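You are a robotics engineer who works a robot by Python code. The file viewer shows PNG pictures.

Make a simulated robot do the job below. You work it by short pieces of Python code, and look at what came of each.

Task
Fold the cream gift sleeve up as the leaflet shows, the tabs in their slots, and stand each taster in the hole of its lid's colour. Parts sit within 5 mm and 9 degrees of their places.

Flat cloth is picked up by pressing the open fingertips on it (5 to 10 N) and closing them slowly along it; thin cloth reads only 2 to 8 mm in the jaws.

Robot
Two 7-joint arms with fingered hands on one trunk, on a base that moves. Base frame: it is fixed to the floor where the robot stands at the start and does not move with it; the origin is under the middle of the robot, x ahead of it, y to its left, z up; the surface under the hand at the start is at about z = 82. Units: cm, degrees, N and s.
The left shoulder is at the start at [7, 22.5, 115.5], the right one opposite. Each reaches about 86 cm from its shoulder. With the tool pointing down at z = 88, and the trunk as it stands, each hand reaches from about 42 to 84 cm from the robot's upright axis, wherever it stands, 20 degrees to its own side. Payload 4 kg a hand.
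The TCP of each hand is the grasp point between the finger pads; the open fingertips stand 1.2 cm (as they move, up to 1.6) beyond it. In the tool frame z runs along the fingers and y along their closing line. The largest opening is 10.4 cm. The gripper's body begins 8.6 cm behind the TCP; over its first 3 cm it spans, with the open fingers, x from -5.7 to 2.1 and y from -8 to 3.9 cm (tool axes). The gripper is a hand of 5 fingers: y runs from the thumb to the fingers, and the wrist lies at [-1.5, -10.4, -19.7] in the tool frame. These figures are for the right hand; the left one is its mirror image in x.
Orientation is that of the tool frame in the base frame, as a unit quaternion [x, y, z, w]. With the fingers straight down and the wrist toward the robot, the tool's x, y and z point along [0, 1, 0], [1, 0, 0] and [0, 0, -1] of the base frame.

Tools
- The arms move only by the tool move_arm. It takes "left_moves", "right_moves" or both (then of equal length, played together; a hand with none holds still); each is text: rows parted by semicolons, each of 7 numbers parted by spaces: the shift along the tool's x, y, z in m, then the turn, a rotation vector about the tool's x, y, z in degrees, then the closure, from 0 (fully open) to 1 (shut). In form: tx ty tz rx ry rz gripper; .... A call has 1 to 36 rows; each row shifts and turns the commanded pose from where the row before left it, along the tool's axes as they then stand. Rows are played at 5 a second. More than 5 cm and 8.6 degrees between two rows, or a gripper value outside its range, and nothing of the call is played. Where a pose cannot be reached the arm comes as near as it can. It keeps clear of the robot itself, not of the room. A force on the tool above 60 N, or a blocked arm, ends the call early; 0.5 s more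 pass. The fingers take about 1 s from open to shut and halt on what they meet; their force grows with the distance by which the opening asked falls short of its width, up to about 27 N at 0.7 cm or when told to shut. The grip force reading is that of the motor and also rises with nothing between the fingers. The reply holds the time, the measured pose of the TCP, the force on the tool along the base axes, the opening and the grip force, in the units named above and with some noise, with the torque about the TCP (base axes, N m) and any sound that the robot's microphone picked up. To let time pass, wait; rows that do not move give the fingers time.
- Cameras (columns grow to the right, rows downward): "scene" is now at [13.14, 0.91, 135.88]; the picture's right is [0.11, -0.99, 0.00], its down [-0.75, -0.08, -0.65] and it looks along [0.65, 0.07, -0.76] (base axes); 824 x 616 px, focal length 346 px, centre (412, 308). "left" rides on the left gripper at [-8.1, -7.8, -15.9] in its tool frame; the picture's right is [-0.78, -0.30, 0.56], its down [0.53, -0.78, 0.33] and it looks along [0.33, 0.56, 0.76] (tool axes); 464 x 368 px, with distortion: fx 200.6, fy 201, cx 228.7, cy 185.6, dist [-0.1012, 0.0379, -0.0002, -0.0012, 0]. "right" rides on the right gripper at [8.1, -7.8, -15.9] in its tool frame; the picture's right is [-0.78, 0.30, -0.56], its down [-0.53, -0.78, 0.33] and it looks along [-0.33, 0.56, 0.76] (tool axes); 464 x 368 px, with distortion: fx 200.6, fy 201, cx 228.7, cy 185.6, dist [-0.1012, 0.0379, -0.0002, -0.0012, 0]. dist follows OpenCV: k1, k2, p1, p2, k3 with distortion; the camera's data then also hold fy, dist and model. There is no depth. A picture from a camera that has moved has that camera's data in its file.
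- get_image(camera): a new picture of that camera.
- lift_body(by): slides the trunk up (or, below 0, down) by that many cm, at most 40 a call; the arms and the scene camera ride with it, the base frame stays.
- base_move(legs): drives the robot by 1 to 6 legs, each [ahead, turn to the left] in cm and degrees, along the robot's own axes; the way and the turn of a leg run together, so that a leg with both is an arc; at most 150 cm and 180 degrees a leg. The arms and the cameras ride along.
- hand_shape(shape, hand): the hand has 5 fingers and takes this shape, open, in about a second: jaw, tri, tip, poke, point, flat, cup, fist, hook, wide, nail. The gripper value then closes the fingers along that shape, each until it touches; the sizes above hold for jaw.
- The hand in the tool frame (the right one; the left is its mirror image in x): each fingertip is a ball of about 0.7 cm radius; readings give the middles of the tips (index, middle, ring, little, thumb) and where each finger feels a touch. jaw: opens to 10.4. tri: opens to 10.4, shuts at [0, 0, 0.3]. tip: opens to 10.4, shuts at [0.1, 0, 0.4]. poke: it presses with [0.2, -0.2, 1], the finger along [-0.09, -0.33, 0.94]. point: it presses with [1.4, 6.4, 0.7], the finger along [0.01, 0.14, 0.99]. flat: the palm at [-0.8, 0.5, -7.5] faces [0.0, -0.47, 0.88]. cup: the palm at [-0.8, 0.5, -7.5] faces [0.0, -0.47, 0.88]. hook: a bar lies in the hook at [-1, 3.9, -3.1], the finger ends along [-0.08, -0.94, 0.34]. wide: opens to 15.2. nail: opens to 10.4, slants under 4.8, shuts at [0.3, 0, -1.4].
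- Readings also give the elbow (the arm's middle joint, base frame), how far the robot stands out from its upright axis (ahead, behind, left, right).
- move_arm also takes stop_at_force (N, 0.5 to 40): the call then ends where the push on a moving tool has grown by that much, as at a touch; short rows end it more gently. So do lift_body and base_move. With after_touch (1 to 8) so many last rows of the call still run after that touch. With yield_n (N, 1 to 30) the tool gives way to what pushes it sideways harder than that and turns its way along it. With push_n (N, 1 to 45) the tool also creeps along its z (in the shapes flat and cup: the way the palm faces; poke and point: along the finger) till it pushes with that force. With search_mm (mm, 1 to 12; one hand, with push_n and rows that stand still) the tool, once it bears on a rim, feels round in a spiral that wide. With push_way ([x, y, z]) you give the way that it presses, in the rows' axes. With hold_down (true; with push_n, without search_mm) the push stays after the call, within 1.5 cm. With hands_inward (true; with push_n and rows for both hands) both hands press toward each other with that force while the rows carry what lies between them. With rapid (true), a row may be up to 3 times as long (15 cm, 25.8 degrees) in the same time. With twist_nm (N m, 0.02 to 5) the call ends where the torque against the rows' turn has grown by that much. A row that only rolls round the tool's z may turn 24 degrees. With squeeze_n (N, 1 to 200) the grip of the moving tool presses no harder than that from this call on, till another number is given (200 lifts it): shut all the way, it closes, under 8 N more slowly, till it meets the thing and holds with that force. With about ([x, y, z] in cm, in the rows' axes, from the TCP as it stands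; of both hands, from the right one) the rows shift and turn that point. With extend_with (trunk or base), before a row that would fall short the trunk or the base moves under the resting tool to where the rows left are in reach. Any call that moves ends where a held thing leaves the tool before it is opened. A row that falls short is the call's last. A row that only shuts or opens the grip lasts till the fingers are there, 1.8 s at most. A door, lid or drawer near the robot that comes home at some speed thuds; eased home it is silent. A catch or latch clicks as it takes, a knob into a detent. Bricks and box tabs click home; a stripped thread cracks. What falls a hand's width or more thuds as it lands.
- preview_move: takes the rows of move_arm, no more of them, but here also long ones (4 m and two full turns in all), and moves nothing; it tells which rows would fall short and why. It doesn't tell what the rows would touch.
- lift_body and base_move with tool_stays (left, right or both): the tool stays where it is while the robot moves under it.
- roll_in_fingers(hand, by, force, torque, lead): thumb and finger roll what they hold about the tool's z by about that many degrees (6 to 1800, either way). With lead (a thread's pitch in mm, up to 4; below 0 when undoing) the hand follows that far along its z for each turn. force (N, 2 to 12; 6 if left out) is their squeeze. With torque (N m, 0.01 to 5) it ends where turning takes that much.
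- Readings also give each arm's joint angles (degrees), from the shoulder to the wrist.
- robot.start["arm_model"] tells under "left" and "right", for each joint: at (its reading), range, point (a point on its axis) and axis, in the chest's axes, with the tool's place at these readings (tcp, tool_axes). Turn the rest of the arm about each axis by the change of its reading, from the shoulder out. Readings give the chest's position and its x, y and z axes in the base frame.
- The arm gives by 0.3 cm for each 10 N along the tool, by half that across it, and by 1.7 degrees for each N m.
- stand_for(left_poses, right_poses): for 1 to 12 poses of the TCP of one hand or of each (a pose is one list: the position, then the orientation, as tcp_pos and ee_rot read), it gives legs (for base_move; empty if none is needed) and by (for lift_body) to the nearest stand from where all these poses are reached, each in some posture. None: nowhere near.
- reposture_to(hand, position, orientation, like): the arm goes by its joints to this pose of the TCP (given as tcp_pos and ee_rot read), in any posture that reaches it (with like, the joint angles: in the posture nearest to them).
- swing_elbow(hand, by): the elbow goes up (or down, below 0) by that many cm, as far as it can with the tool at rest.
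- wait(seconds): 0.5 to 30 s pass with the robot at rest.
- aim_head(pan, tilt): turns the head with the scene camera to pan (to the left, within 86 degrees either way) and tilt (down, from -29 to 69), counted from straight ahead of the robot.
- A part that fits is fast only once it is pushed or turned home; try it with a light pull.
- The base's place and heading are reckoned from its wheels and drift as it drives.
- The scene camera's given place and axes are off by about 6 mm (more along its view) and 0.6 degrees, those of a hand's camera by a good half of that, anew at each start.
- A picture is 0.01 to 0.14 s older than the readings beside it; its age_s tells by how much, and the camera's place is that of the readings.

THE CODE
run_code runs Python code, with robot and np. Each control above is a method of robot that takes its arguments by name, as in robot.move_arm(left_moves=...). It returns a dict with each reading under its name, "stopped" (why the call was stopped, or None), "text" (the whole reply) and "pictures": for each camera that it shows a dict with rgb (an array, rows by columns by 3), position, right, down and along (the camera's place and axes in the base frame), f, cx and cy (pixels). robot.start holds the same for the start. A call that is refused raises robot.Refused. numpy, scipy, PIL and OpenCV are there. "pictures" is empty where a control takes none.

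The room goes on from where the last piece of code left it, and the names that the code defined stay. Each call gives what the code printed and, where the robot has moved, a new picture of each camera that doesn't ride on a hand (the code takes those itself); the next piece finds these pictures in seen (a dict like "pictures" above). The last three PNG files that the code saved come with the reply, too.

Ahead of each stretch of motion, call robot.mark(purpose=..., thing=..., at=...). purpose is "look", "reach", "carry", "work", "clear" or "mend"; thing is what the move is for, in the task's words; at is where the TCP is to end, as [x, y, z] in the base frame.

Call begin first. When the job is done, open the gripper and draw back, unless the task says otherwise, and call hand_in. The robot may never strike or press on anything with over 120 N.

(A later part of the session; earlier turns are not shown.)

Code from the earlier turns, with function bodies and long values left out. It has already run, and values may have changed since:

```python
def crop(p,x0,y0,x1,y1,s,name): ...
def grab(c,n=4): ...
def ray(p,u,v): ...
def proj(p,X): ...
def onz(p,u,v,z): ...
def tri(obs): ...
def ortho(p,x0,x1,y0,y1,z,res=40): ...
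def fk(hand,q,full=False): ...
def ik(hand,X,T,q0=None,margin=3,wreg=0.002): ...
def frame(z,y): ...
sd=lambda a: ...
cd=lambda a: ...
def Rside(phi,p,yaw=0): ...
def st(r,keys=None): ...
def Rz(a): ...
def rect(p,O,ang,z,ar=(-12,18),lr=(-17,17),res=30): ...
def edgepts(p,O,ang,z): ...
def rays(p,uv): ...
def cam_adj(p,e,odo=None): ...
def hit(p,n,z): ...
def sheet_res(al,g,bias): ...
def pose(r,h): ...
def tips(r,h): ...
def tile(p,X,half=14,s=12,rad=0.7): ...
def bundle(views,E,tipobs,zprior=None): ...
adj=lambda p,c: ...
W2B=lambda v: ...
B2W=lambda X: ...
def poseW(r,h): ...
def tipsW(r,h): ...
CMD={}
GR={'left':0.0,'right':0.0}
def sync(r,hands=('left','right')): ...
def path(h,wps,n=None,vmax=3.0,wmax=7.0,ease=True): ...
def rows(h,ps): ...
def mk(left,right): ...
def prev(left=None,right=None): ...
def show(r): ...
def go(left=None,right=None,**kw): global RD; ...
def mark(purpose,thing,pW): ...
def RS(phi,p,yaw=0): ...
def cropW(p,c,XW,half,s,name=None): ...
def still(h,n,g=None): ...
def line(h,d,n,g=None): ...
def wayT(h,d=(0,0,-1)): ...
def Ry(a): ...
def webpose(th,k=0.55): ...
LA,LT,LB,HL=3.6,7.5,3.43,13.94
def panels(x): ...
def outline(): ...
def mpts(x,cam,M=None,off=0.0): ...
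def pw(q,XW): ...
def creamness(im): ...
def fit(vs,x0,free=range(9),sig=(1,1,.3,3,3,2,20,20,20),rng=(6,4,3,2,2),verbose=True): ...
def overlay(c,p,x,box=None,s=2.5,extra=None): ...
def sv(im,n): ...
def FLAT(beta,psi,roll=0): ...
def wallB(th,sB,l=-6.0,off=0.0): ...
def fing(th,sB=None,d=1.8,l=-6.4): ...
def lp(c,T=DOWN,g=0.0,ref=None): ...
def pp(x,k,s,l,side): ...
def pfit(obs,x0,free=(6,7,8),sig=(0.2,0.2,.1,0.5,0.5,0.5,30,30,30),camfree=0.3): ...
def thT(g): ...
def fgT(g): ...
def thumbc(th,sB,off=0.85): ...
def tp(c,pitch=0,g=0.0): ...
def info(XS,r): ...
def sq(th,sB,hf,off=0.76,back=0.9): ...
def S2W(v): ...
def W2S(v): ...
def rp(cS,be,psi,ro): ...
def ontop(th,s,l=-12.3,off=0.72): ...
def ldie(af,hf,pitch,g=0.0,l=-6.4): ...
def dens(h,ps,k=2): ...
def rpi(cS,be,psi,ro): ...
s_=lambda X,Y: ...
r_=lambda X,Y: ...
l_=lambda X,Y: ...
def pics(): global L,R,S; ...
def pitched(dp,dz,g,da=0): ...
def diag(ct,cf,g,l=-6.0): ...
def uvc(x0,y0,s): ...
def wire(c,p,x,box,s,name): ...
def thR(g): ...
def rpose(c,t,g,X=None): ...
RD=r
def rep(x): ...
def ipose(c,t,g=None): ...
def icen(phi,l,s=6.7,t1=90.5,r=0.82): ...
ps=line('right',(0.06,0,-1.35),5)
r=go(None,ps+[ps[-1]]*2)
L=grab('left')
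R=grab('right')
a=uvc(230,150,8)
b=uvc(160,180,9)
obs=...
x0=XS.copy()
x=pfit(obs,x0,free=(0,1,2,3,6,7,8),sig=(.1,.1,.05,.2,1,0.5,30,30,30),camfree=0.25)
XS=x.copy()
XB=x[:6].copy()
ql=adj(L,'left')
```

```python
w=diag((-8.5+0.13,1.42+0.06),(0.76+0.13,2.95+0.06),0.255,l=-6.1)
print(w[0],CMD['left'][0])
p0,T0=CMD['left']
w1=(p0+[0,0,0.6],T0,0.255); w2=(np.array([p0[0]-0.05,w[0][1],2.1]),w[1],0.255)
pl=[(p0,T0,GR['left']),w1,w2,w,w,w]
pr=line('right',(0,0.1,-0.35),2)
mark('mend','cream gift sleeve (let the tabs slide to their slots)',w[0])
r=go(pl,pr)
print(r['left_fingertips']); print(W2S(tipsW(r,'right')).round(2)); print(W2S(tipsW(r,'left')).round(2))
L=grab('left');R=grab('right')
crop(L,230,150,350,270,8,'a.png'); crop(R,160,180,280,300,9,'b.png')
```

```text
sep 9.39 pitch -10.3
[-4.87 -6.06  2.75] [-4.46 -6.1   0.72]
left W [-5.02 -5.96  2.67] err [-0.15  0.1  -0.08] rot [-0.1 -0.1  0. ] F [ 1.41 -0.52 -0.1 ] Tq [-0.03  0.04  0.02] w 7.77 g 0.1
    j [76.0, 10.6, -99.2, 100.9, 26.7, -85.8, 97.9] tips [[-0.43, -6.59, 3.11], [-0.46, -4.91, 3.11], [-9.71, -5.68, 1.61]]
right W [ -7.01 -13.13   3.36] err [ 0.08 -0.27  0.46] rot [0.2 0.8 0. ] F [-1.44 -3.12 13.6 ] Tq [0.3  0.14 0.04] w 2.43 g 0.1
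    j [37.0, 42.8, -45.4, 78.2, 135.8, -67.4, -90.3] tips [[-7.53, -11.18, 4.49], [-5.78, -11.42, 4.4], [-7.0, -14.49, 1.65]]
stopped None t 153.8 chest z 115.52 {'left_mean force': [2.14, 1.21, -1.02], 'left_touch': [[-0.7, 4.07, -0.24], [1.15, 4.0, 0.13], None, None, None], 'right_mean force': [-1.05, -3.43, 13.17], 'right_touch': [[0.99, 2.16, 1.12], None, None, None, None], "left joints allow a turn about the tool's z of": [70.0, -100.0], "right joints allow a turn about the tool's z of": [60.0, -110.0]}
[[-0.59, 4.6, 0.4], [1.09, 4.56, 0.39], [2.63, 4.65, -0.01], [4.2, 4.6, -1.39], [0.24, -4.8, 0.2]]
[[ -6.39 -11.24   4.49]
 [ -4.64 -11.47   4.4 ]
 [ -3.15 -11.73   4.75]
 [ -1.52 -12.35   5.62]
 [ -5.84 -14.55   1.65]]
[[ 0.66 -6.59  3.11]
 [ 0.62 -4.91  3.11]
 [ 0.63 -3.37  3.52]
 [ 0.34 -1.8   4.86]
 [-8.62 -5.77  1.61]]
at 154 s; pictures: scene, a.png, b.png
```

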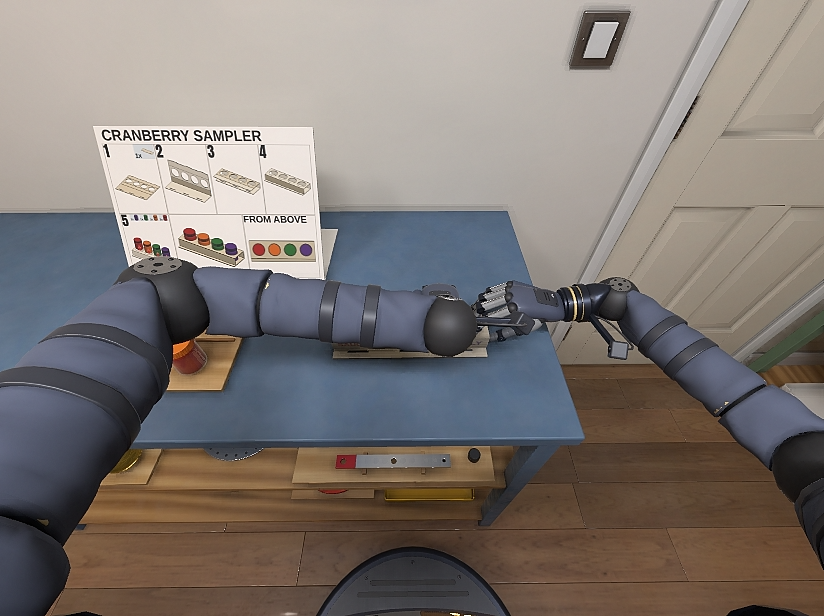

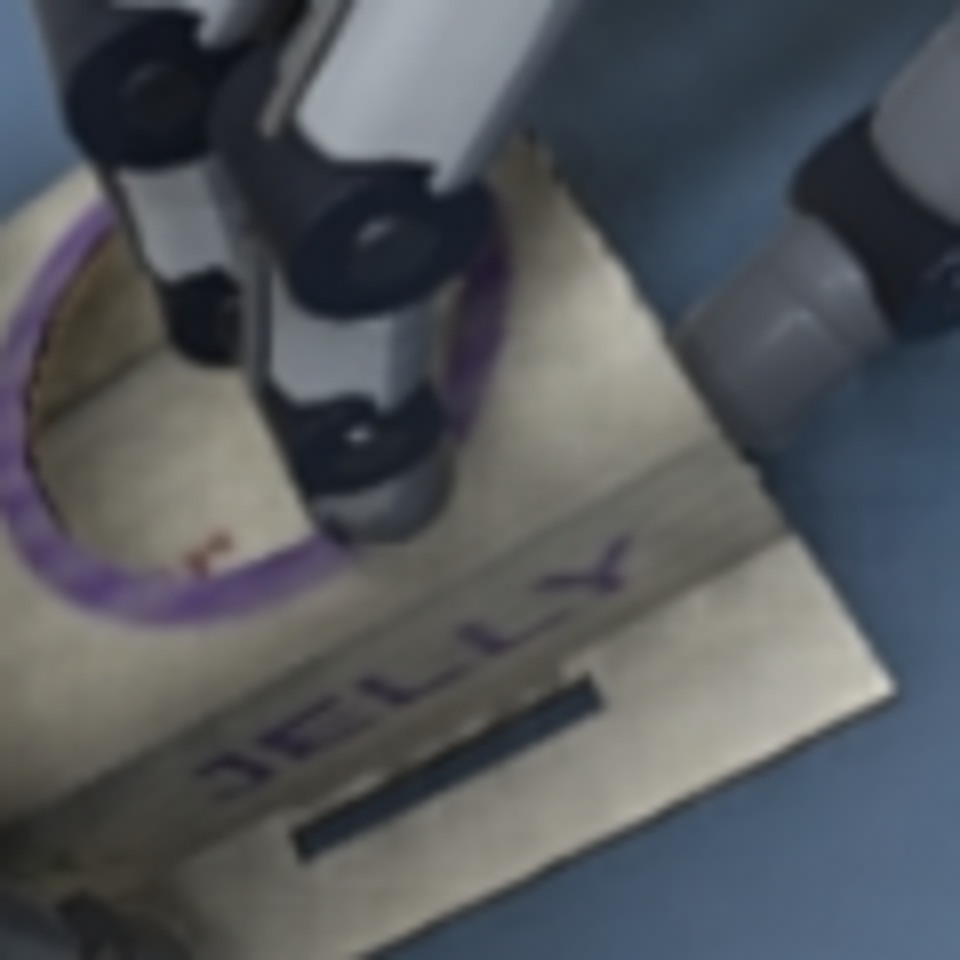

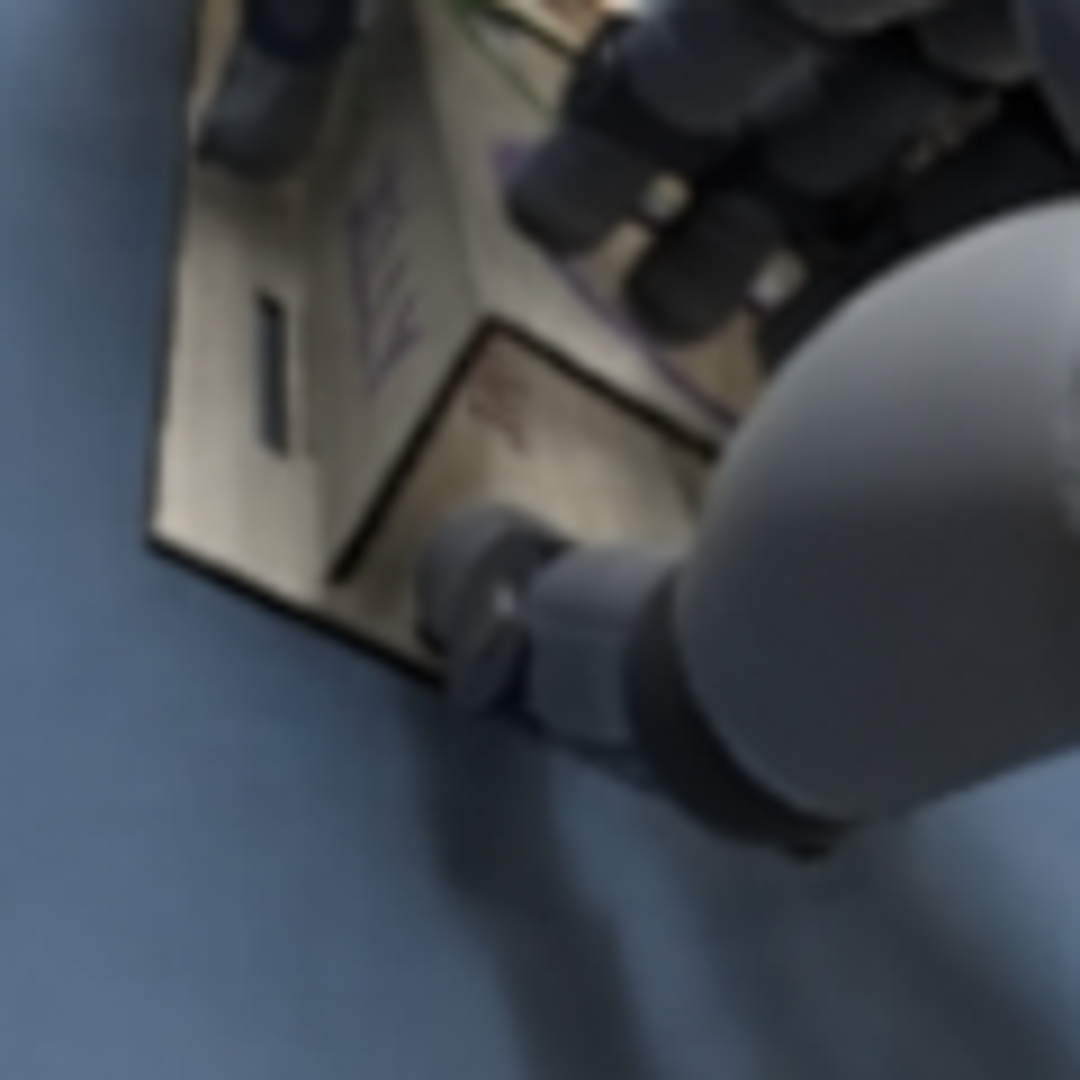

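```python
obs=[('right',R,(0,-8.8,-HL,1),b(147,532)),('right',R,(3,LB,-HL,-1),b(328,578)),('right',R,(2,LT,-HL,-1),b(485,314)),('right',R,(0,0,-HL,-1),b(812,863)),
     ('left',L,(0,-8.8,-HL,1),a(897,689)),('left',L,(3,LB,-HL,-1),a(797,535)),('left',L,(2,LT,-HL,-1),a(727,432))]
x0=XS.copy(); x0[2]=0
x=pfit(obs,x0,free=(0,1,2,3,6,7,8),sig=(.2,.2,.05,.5,1,0.5,30,30,30),camfree=0.25)
XS=x.copy(); XB=x[:6].copy(); XB[2]=0
rep(x)
ql=adj(L,'left')
for uv in [(563,664),(592,673),(606,706),(897,689)]: print(W2S(B2W(onz(ql,*a(*uv),82.28))))
print(W2S(tipsW(RD,'left')).round(2))
wire('left',L,x,(150,130,370,330),5,'a.png'); wire('right',R,x,(150,150,270,290),7,'b.png')
```

```text
pfit [ -1.04   0.15   0.01  -0.51   0.     0.    90.66  87.76 102.58] cam [-0.12 -0.21  0.09  0.09 -0.02 -0.04] res [ 1.2 -0.2 -0.6  1.  -0.3 -1.1 -1.3  0.8  0.   0.2  0.1 -0.3 -0.2 -0.4]
c2 [ -0.04 -13.94   3.75] c3 [ -7.54 -13.94   3.96] foot [ -6.88 -13.94   0.59] wall dir 280.99832043543597
[ -7.   -11.12   0.28]
[ -7.24 -11.36   0.28]
[ -7.64 -11.34   0.28]
[ -8.81 -13.94   0.28]
[[ 0.67 -6.73  3.11]
 [ 0.63 -5.05  3.11]
 [ 0.64 -3.51  3.52]
 [ 0.35 -1.94  4.86]
 [-8.61 -5.91  1.61]]
at 154 s; pictures: a.png, b.png
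```

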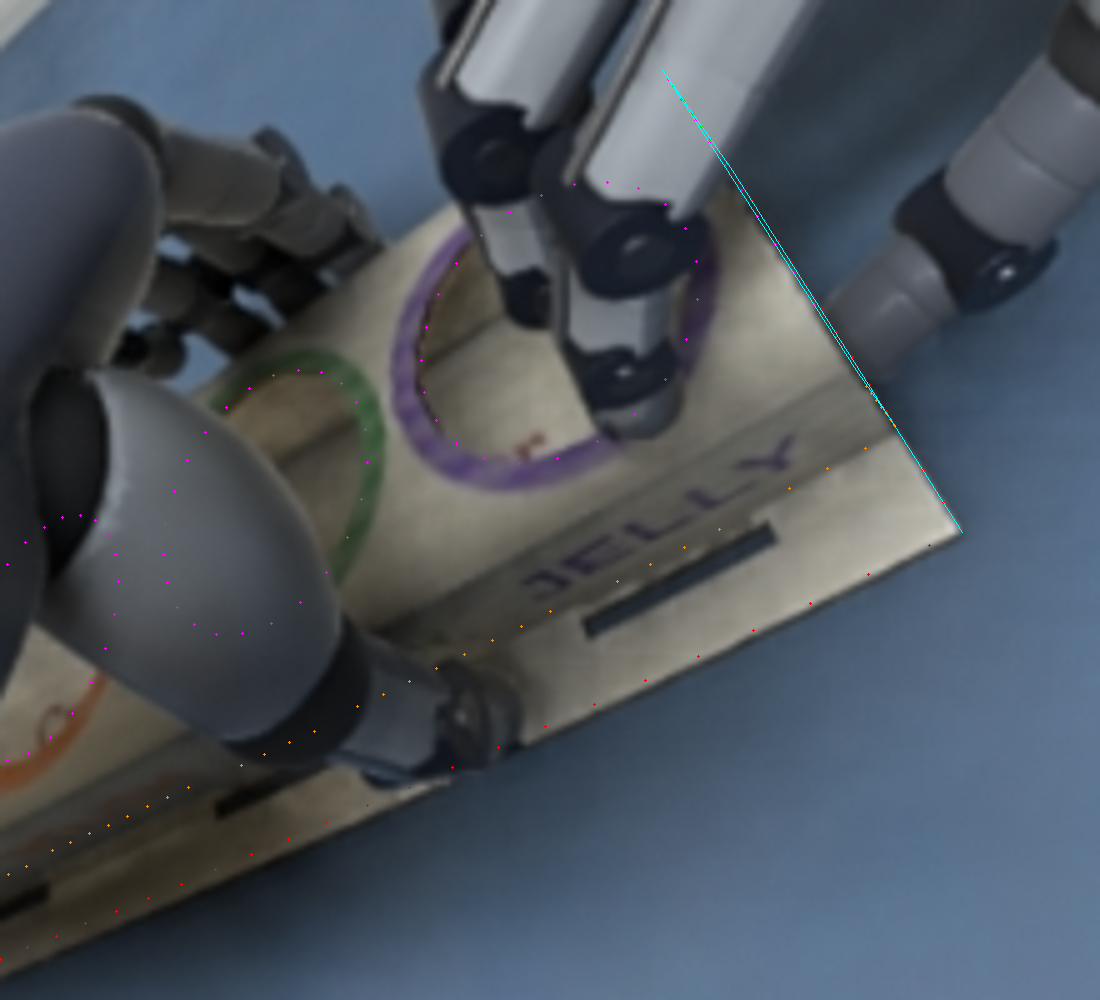

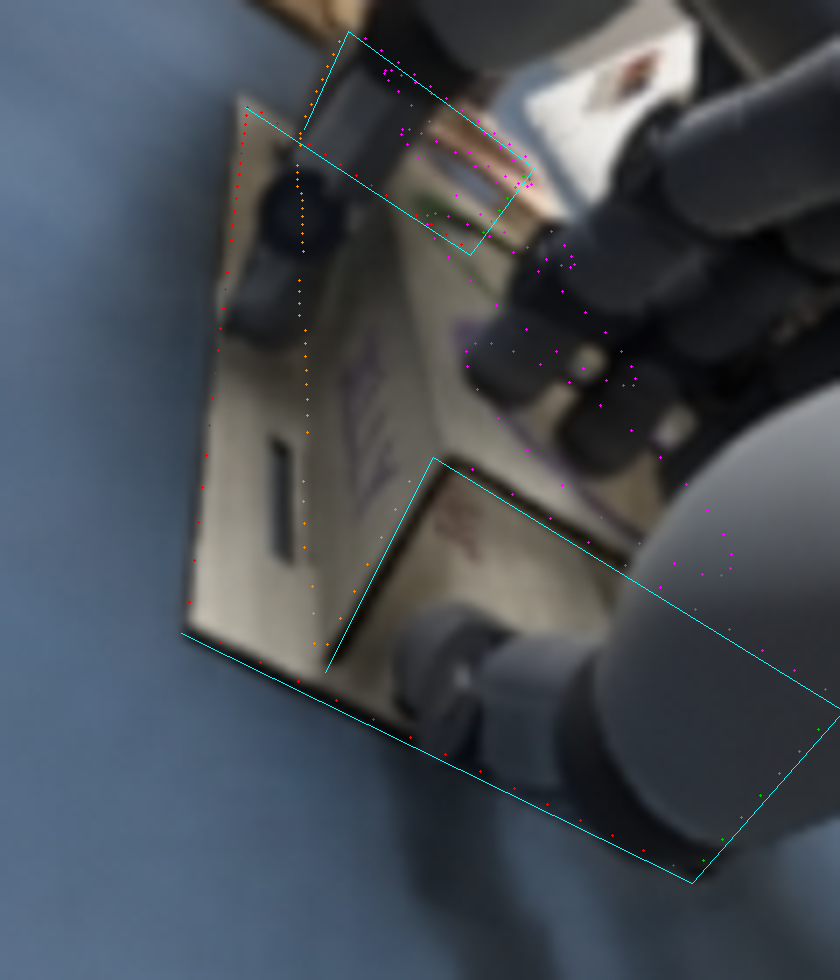

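```python
p0,T0=CMD['left']; ix=tipsW(RD,'left')[0]+(p0-poseW(RD,'left')[0])
Q=Rz(XB[3])@Ry(-3.5)@Rz(-XB[3])
w1=(ix+Q@(p0-ix)+[0.03,0,0.03],Q@T0,GR['left']); w2=(w1[0]+[0.04,0,-0.75],w1[1],w1[2])
print(W2S(w1[0]+w1[1]@np.array(RD['left_fingertips'][4])+(poseW(RD,'left')[0]-p0)))
pl=dens('left',[w1,w2],2)
pr=still('right',4)+line('right',(-0.05,0,0.72),4)
mark('mend','cream gift sleeve (let the tabs slide to their slots)',pr[-1][0])
r=go(pl,pr+[pr[-1]])
print(r['left_fingertips']); print(W2S(tipsW(r,'right')).round(2)); print(W2S(tipsW(r,'left')).round(2))
L=grab('left');R=grab('right')
crop(L,230,150,350,270,8,'a.png'); crop(R,160,180,280,300,9,'b.png')
```

```text
[-8.47 -5.9   1.08]
left W [-5.03 -6.    2.45] err [-0.26  0.06  0.7 ] rot [-0.1  0.8 -0. ] F [ 2.02  1.91 18.1 ] Tq [ 0.05  0.87 -0.1 ] w 7.64 g 0.1
    j [75.2, 10.2, -100.1, 101.3, 23.1, -86.6, 99.5] tips [[-0.54, -6.66, 3.04], [-0.49, -4.95, 3.1], [-9.65, -5.56, 1.16]]
right W [ -7.26 -12.94   3.79] err [-0.11 -0.09  0.17] rot [-0.4  0.7 -0.3] F [-1.79  2.4   5.8 ] Tq [ 0.11  0.07 -0.04] w 2.43 g 0.2
    j [37.2, 43.1, -45.5, 79.3, 135.2, -66.7, -89.3] tips [[-7.74, -11.45, 4.69], [-6.02, -11.23, 4.81], [-7.26, -14.32, 2.09]]
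stopped None t 156.3 chest z 115.54 {'left_touch': [[-0.73, 3.98, 0.02], None, None, None, [-0.05, -5.37, 1.02]], 'right_touch': [[0.95, 1.68, 0.99], None, None, None, None], "left joints allow a turn about the tool's z of": [80.0, -90.0], "right joints allow a turn about the tool's z of": [60.0, -110.0]}
[[-0.62, 4.51, 0.44], [1.09, 4.56, 0.39], [2.64, 4.57, -0.11], [4.2, 4.6, -1.39], [0.4, -4.8, 0.21]]
[[ -6.6  -11.66   4.69]
 [ -4.87 -11.42   4.81]
 [ -3.38 -11.69   5.17]
 [ -1.75 -12.3    6.04]
 [ -6.08 -14.52   2.09]]
[[ 0.57 -6.81  3.04]
 [ 0.6  -5.1   3.1 ]
 [ 0.5  -3.55  3.58]
 [ 0.24 -1.98  4.83]
 [-8.56 -5.79  1.16]]
at 156 s; pictures: scene, a.png, b.png
```

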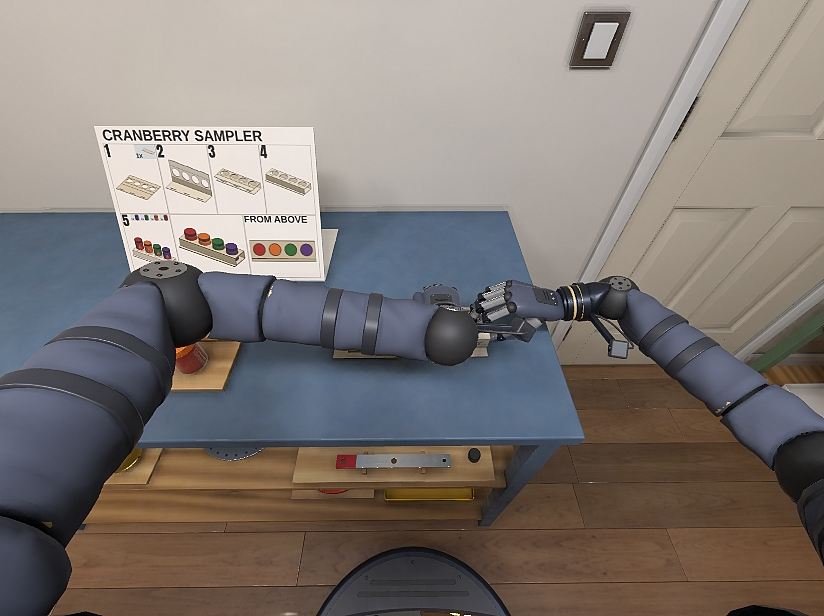

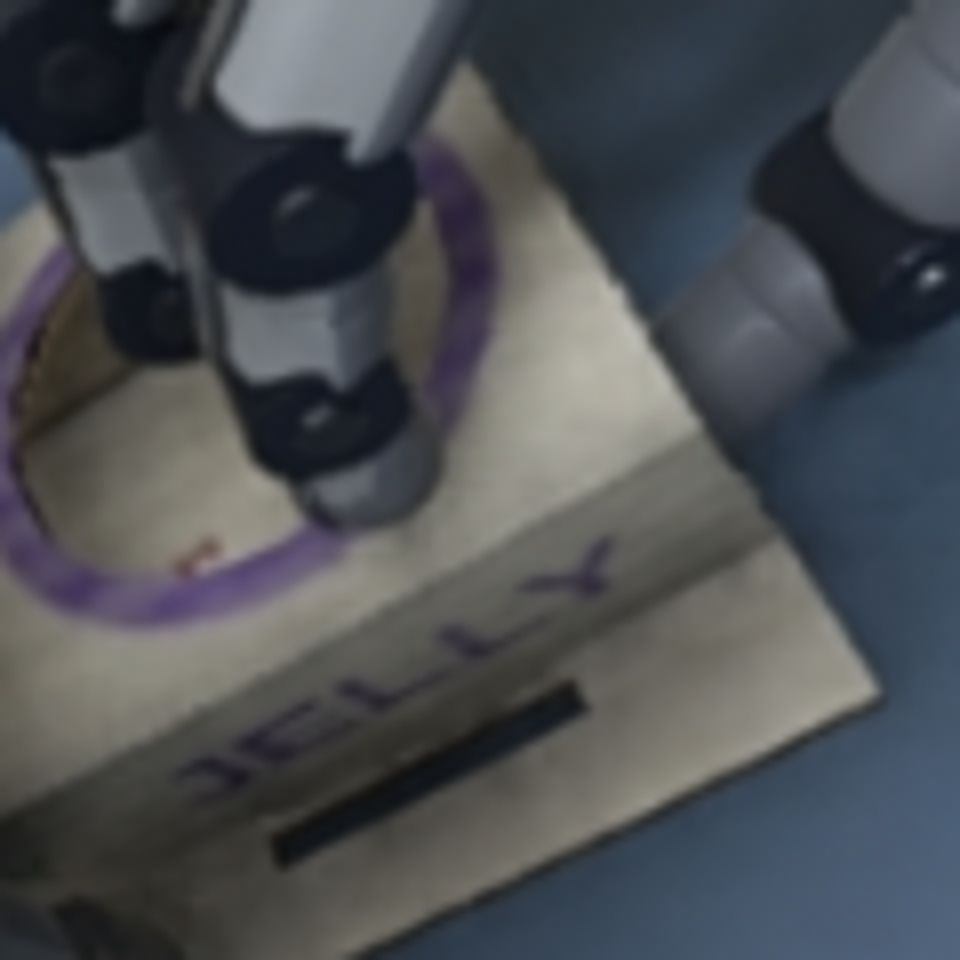

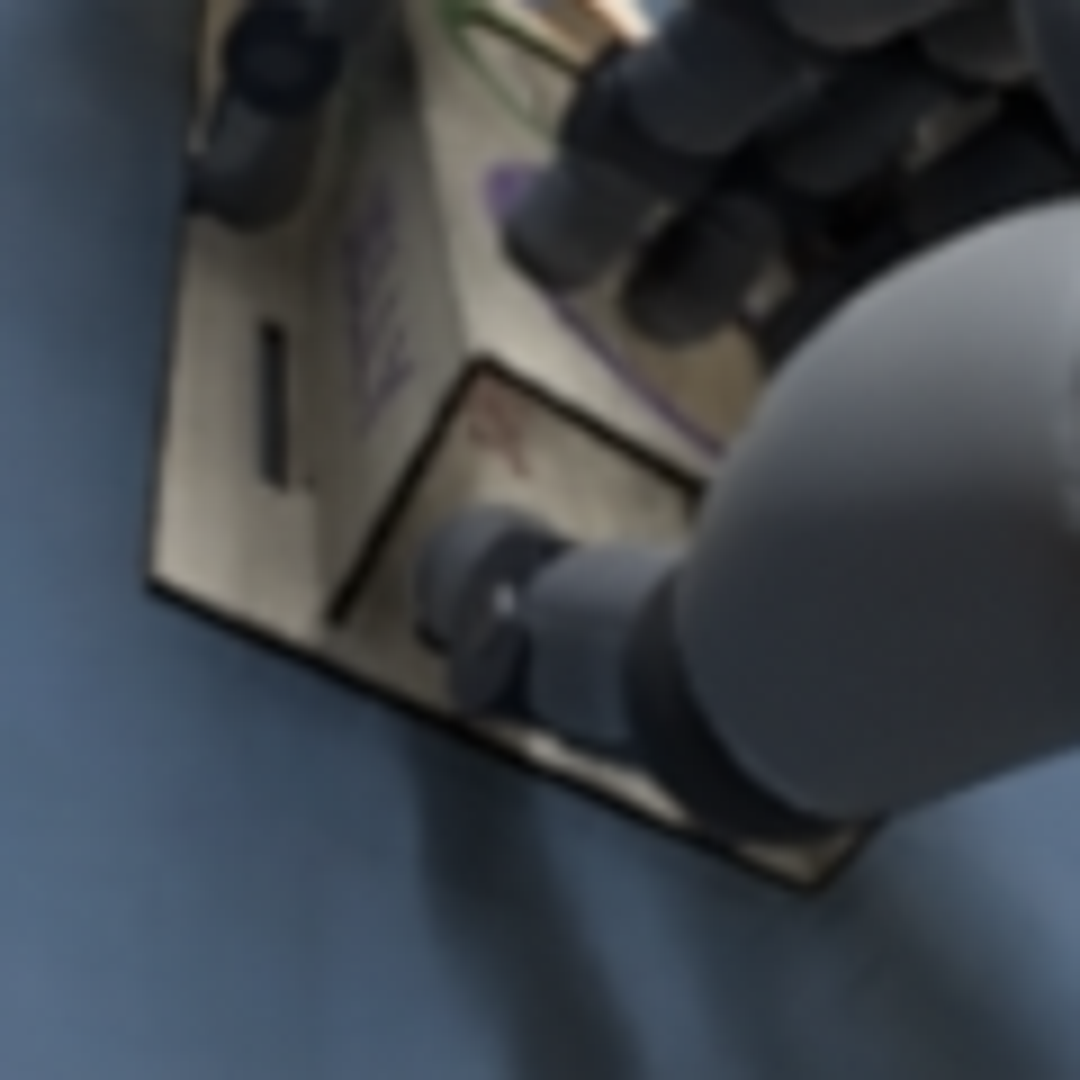

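```python
pr=line('right',(0,-0.1,0.42),3)
mark('mend','cream gift sleeve (let the tabs slide to their slots)',pr[-1][0])
r=go(None,pr+[pr[-1]]*2)
print(W2S(tipsW(r,'right')).round(2)); print(W2S(tipsW(r,'left')).round(2))
L=grab('left');R=grab('right')
crop(L,230,150,350,270,8,'a.png'); crop(R,160,180,280,300,9,'b.png')
```

```text
left W [-4.95 -6.06  2.44] err [-0.18  0.    0.69] rot [-0.   1.  -0.3] F [-0.82  3.58 16.5 ] Tq [ 0.09  0.89 -0.16] w 7.58 g 0.1
    j [75.3, 10.3, -100.2, 101.5, 23.2, -86.5, 99.3] tips [[-0.46, -6.74, 3.02], [-0.4, -5.03, 3.07], [-9.6, -5.74, 1.2]]
right W [ -7.28 -12.88   3.97] err [-0.14  0.08 -0.07] rot [-0.8  0.7 -0. ] F [-0.16 -0.89 -0.5 ] Tq [-0.03 -0.03 -0.01] w 2.36 g 0.0
    j [37.3, 43.5, -45.4, 80.0, 134.8, -66.4, -88.5] tips [[-7.8, -11.16, 5.05], [-6.05, -11.15, 4.98], [-7.27, -14.26, 2.28]]
stopped None t 158.5 chest z 115.54 {'left_mean force': [-0.96, 3.22, 16.99], 'left_touch': [[-0.69, 3.97, -0.14], None, None, None, [-0.09, -5.18, 1.04]], 'right_mean force': [0.02, 0.08, 0.5], "right joints allow a turn about the tool's z of": [50.0, -110.0], 'heard': 'click, click, click'}
[[ -6.65 -11.36   5.05]
 [ -4.9  -11.34   4.98]
 [ -3.41 -11.6    5.34]
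 [ -1.78 -12.2    6.22]
 [ -6.1  -14.46   2.28]]
[[ 0.64 -6.89  3.02]
 [ 0.69 -5.18  3.07]
 [ 0.6  -3.63  3.56]
 [ 0.35 -2.06  4.82]
 [-8.5  -5.96  1.2 ]]
at 159 s; pictures: scene, a.png, b.png
```

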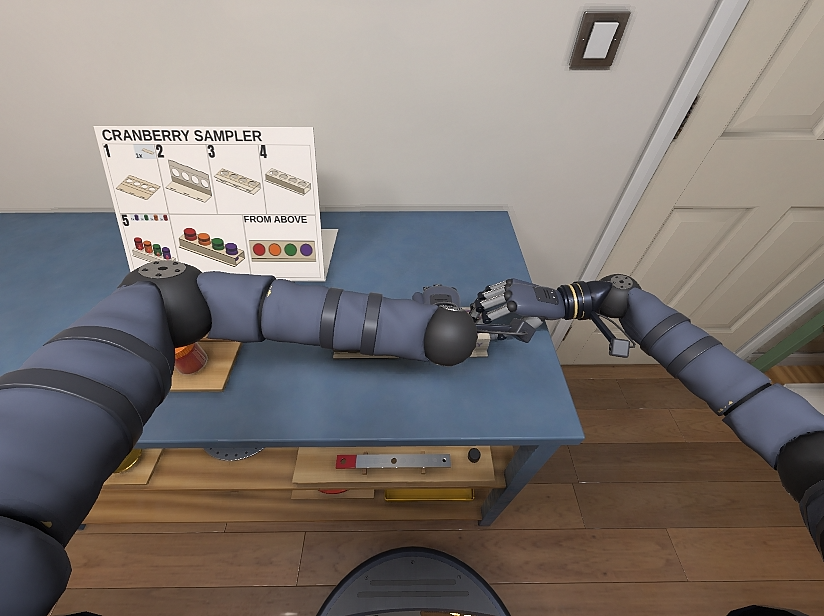

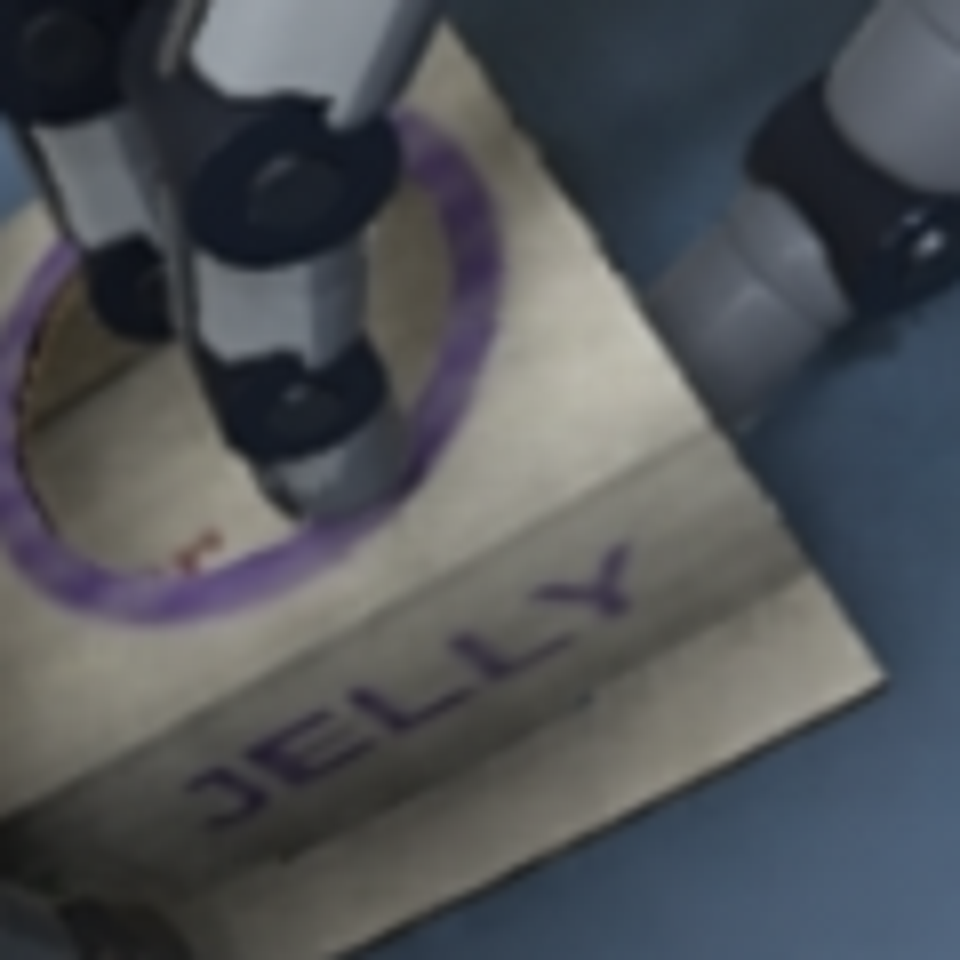

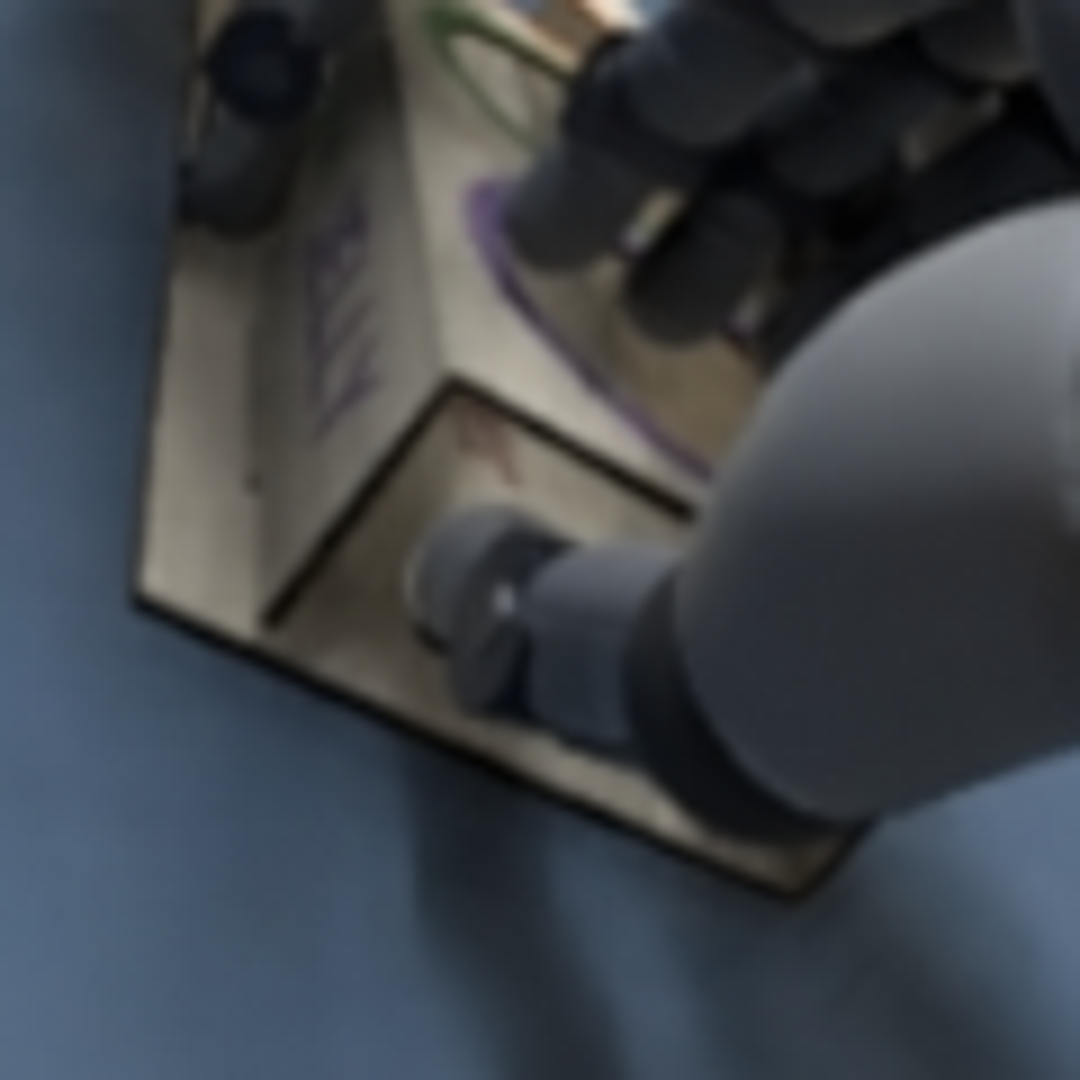

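```python
obs=[('right',R,(0,-8.8,-HL,1),b(133,592)),('right',R,(3,LB,-HL,-1),b(260,624)),('right',R,(2,LT,-HL,-1),b(448,372)),('right',R,(0,0,-HL,-1),b(800,902)),
     ('left',L,(0,-8.8,-HL,1),a(888,679)),('left',L,(3,LB,-HL,-1),a(815,570)),('left',L,(2,LT,-HL,-1),a(722,418))]
x0=XS.copy(); x0[2]=0
x=pfit(obs,x0,free=(0,1,2,3,6,7,8),sig=(.2,.2,.05,.5,1,0.5,30,30,30),camfree=0.25)
XS=x.copy(); XB=x[:6].copy(); XB[2]=0
rep(x)
wire('left',L,x,(150,130,370,330),5,'a.png'); wire('right',R,x,(150,150,270,290),7,'b.png')
S=grab('scene'); crop(S,100,280,300,420,5,'c.png')
```

```text
pfit [-1.08  0.08  0.   -0.34  0.    0.   92.89 86.48 95.54] cam [-0.06 -0.47  0.16  0.17 -0.11 -0.08] res [ 0.8 -0.8 -0.6  0.7 -0.4 -0.7 -1.6  1.3  0.  -0.1  0.3 -0.5 -0.9 -0.1]
c2 [ -0.18 -13.94   3.74] c3 [ -7.68 -13.94   3.82] foot [ -7.39 -13.94   0.4 ] wall dir 274.9156378862448
at 159 s; pictures: a.png, b.png, c.png
```

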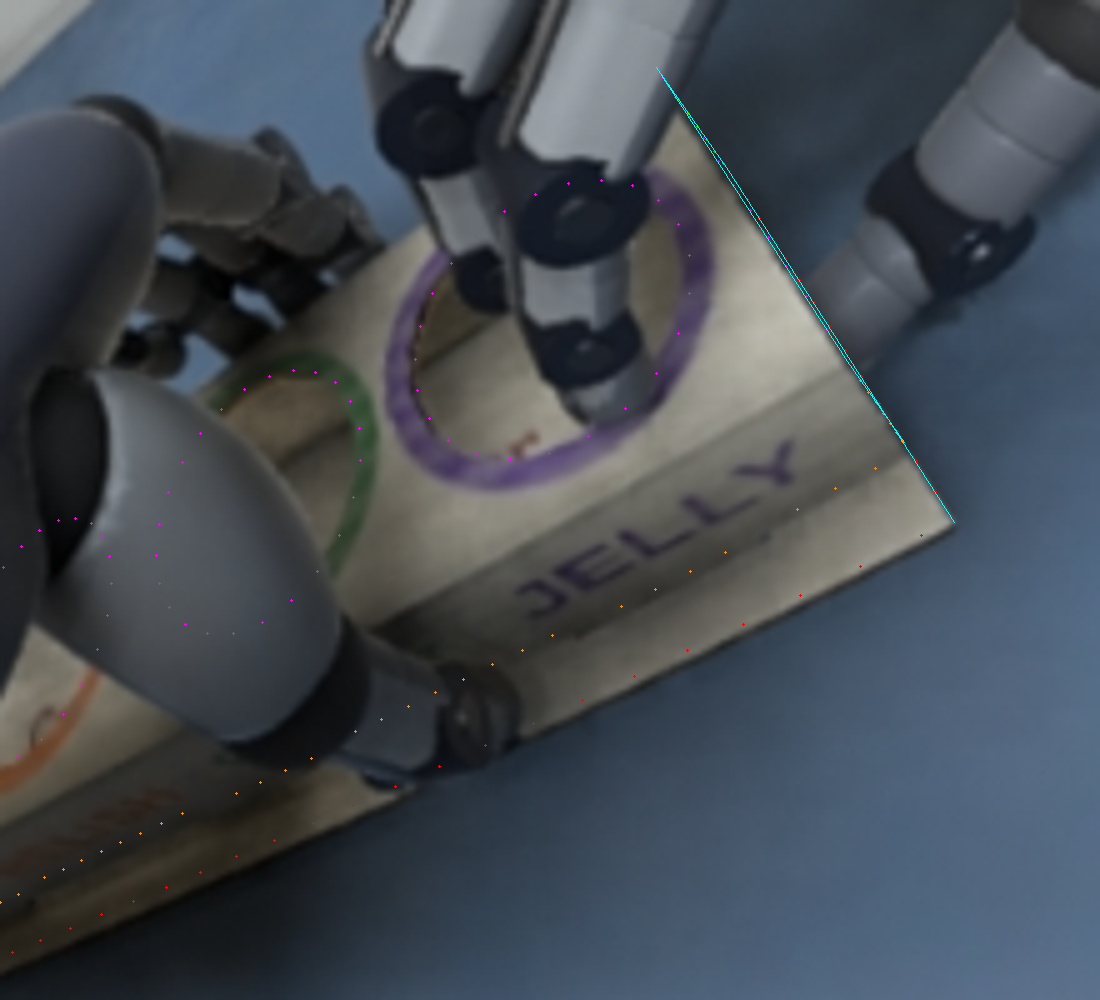

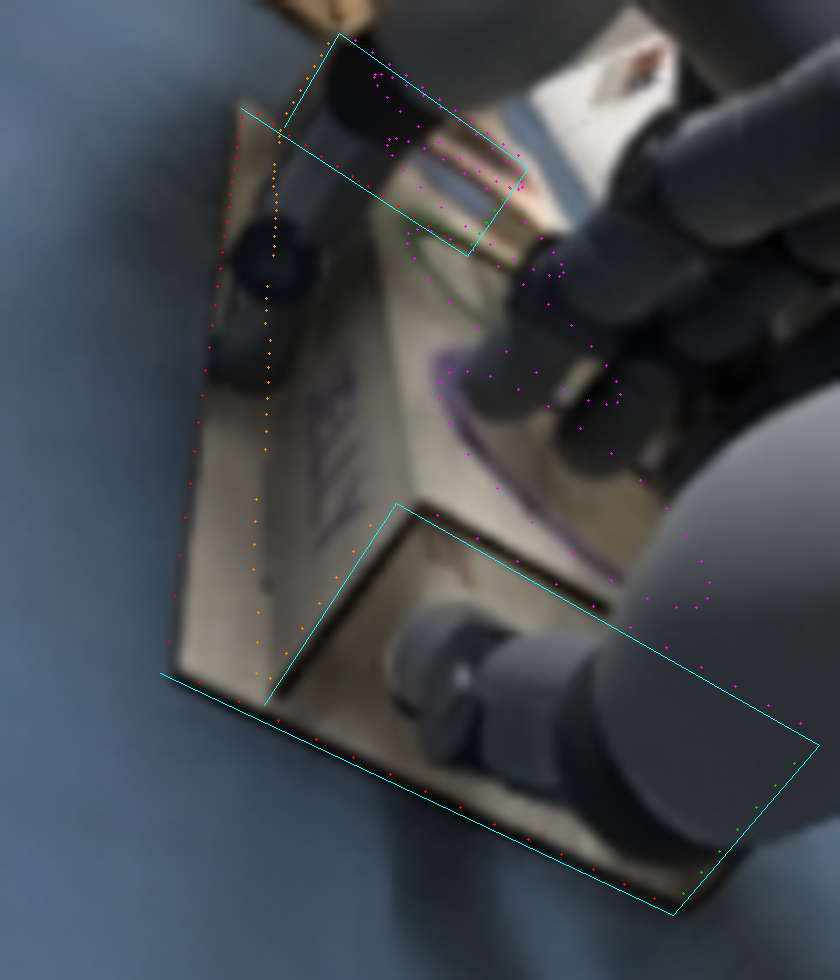

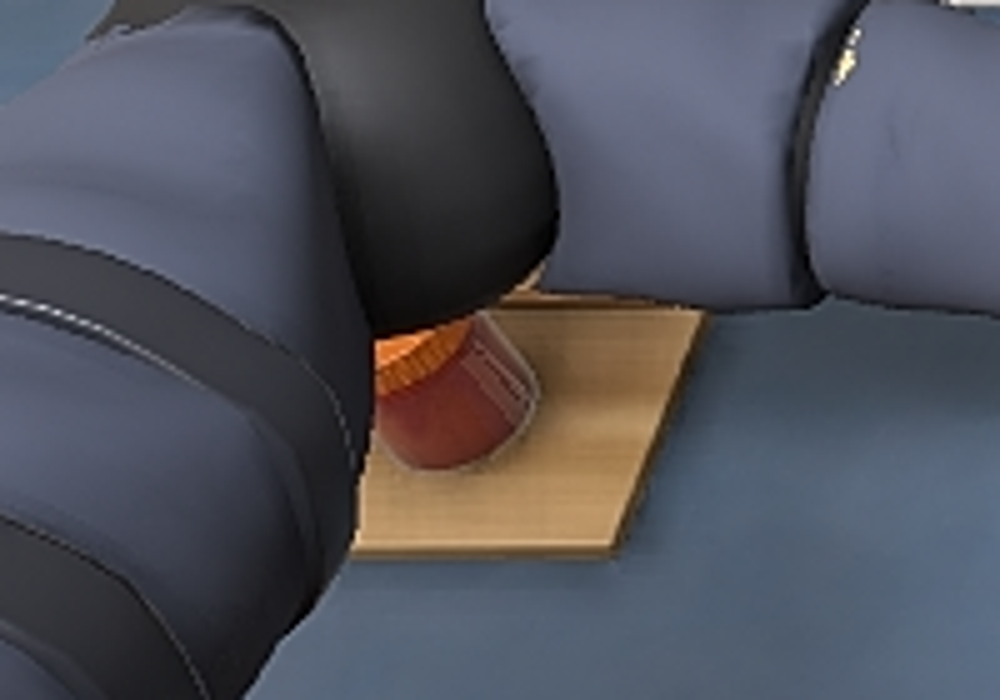

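```python
p0,T0=CMD['right']; g=GR['right']
pr=line('right',(0,0,-0.85),3)
mark('work','cream gift sleeve (press the tabs home)',pr[-1][0])
r=go(None,pr+[pr[-1]])
Rp=grab('right'); crop(Rp,160,180,280,300,9,'a.png')
pr=dens('right',[(p0+[0.25,1.3,-0.1],T0,g),(p0+[0.25,1.5,1.05],T0,g)],2)
mark('work','cream gift sleeve (light pull on the tabs)',pr[-1][0])
r=go(None,pr+[pr[-1]]*2)
print(W2S(tipsW(r,'right')).round(2))
R=grab('right'); crop(R,150,190,270,310,9,'b.png')
```

```text
left W [-4.9  -6.04  2.47] err [-0.14  0.02  0.72] rot [-0.   1.  -0.3] F [ 0.14  3.3  17.3 ] Tq [ 0.09  0.85 -0.13] w 7.64 g 0.1
    j [75.3, 10.4, -100.1, 101.5, 23.2, -86.5, 99.2] tips [[-0.42, -6.72, 3.05], [-0.35, -5.02, 3.1], [-9.61, -5.73, 1.27]]
right W [ -7.36 -13.07   3.22] err [-0.21 -0.11  0.03] rot [-0.6  0.7 -0.2] F [-0.49 -0.59  3.4 ] Tq [0.1  0.01 0.04] w 2.53 g 0.1
    j [36.7, 43.0, -45.2, 78.9, 134.8, -67.0, -89.7] tips [[-7.92, -11.19, 4.46], [-6.12, -11.35, 4.24], [-7.35, -14.45, 1.53]]
stopped None t 159.8 chest z 115.54 {'left_touch': [[-0.61, 3.89, 0.09], None, None, None, [-0.05, -5.08, 0.89]], 'right_touch': [[0.75, 1.86, 0.94], None, None, None, None], "right joints allow a turn about the tool's z of": [60.0, -110.0]}
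left W [-4.89 -6.05  2.46] err [-0.13  0.01  0.71] rot [-0.   1.  -0.3] F [-0.7   3.65 18.  ] Tq [ 0.08  0.87 -0.15] w 7.57 g 0.0
    j [75.3, 10.4, -100.1, 101.5, 23.2, -86.5, 99.3] tips [[-0.37, -6.76, 3.11], [-0.35, -5.03, 3.09], [-9.6, -5.74, 1.26]]
right W [ -6.96 -11.61   4.76] err [-0.06 -0.15 -0.33] rot [-0.7  0.8 -0.1] F [ 0.51  0.68 -0.7 ] Tq [ 0.02 -0.02  0.  ] w 2.69 g 0.1
    j [38.7, 43.1, -46.8, 81.5, 134.6, -64.3, -86.9] tips [[-7.53, -9.92, 5.82], [-5.72, -9.88, 5.77], [-6.96, -12.99, 3.07]]
stopped None t 161.5 chest z 115.61 {'left_mean force': [-1.03, 3.42, 17.08], 'left_touch': [[-0.74, 4.12, -0.38], None, None, None, [-0.1, -5.27, 0.91]], 'right_mean force': [0.46, -0.07, -0.69], 'right_touch': [None, None, None, None, [0.0, -2.1, -1.22]], "right joints allow a turn about the tool's z of": [50.0, -110.0]}
[[ -6.4  -10.04   5.82]
 [ -4.59  -9.98   5.77]
 [ -3.09 -10.25   6.12]
 [ -1.46 -10.86   7.  ]
 [ -5.8  -13.1    3.07]]
at 161 s; pictures: scene, a.png, b.png
```

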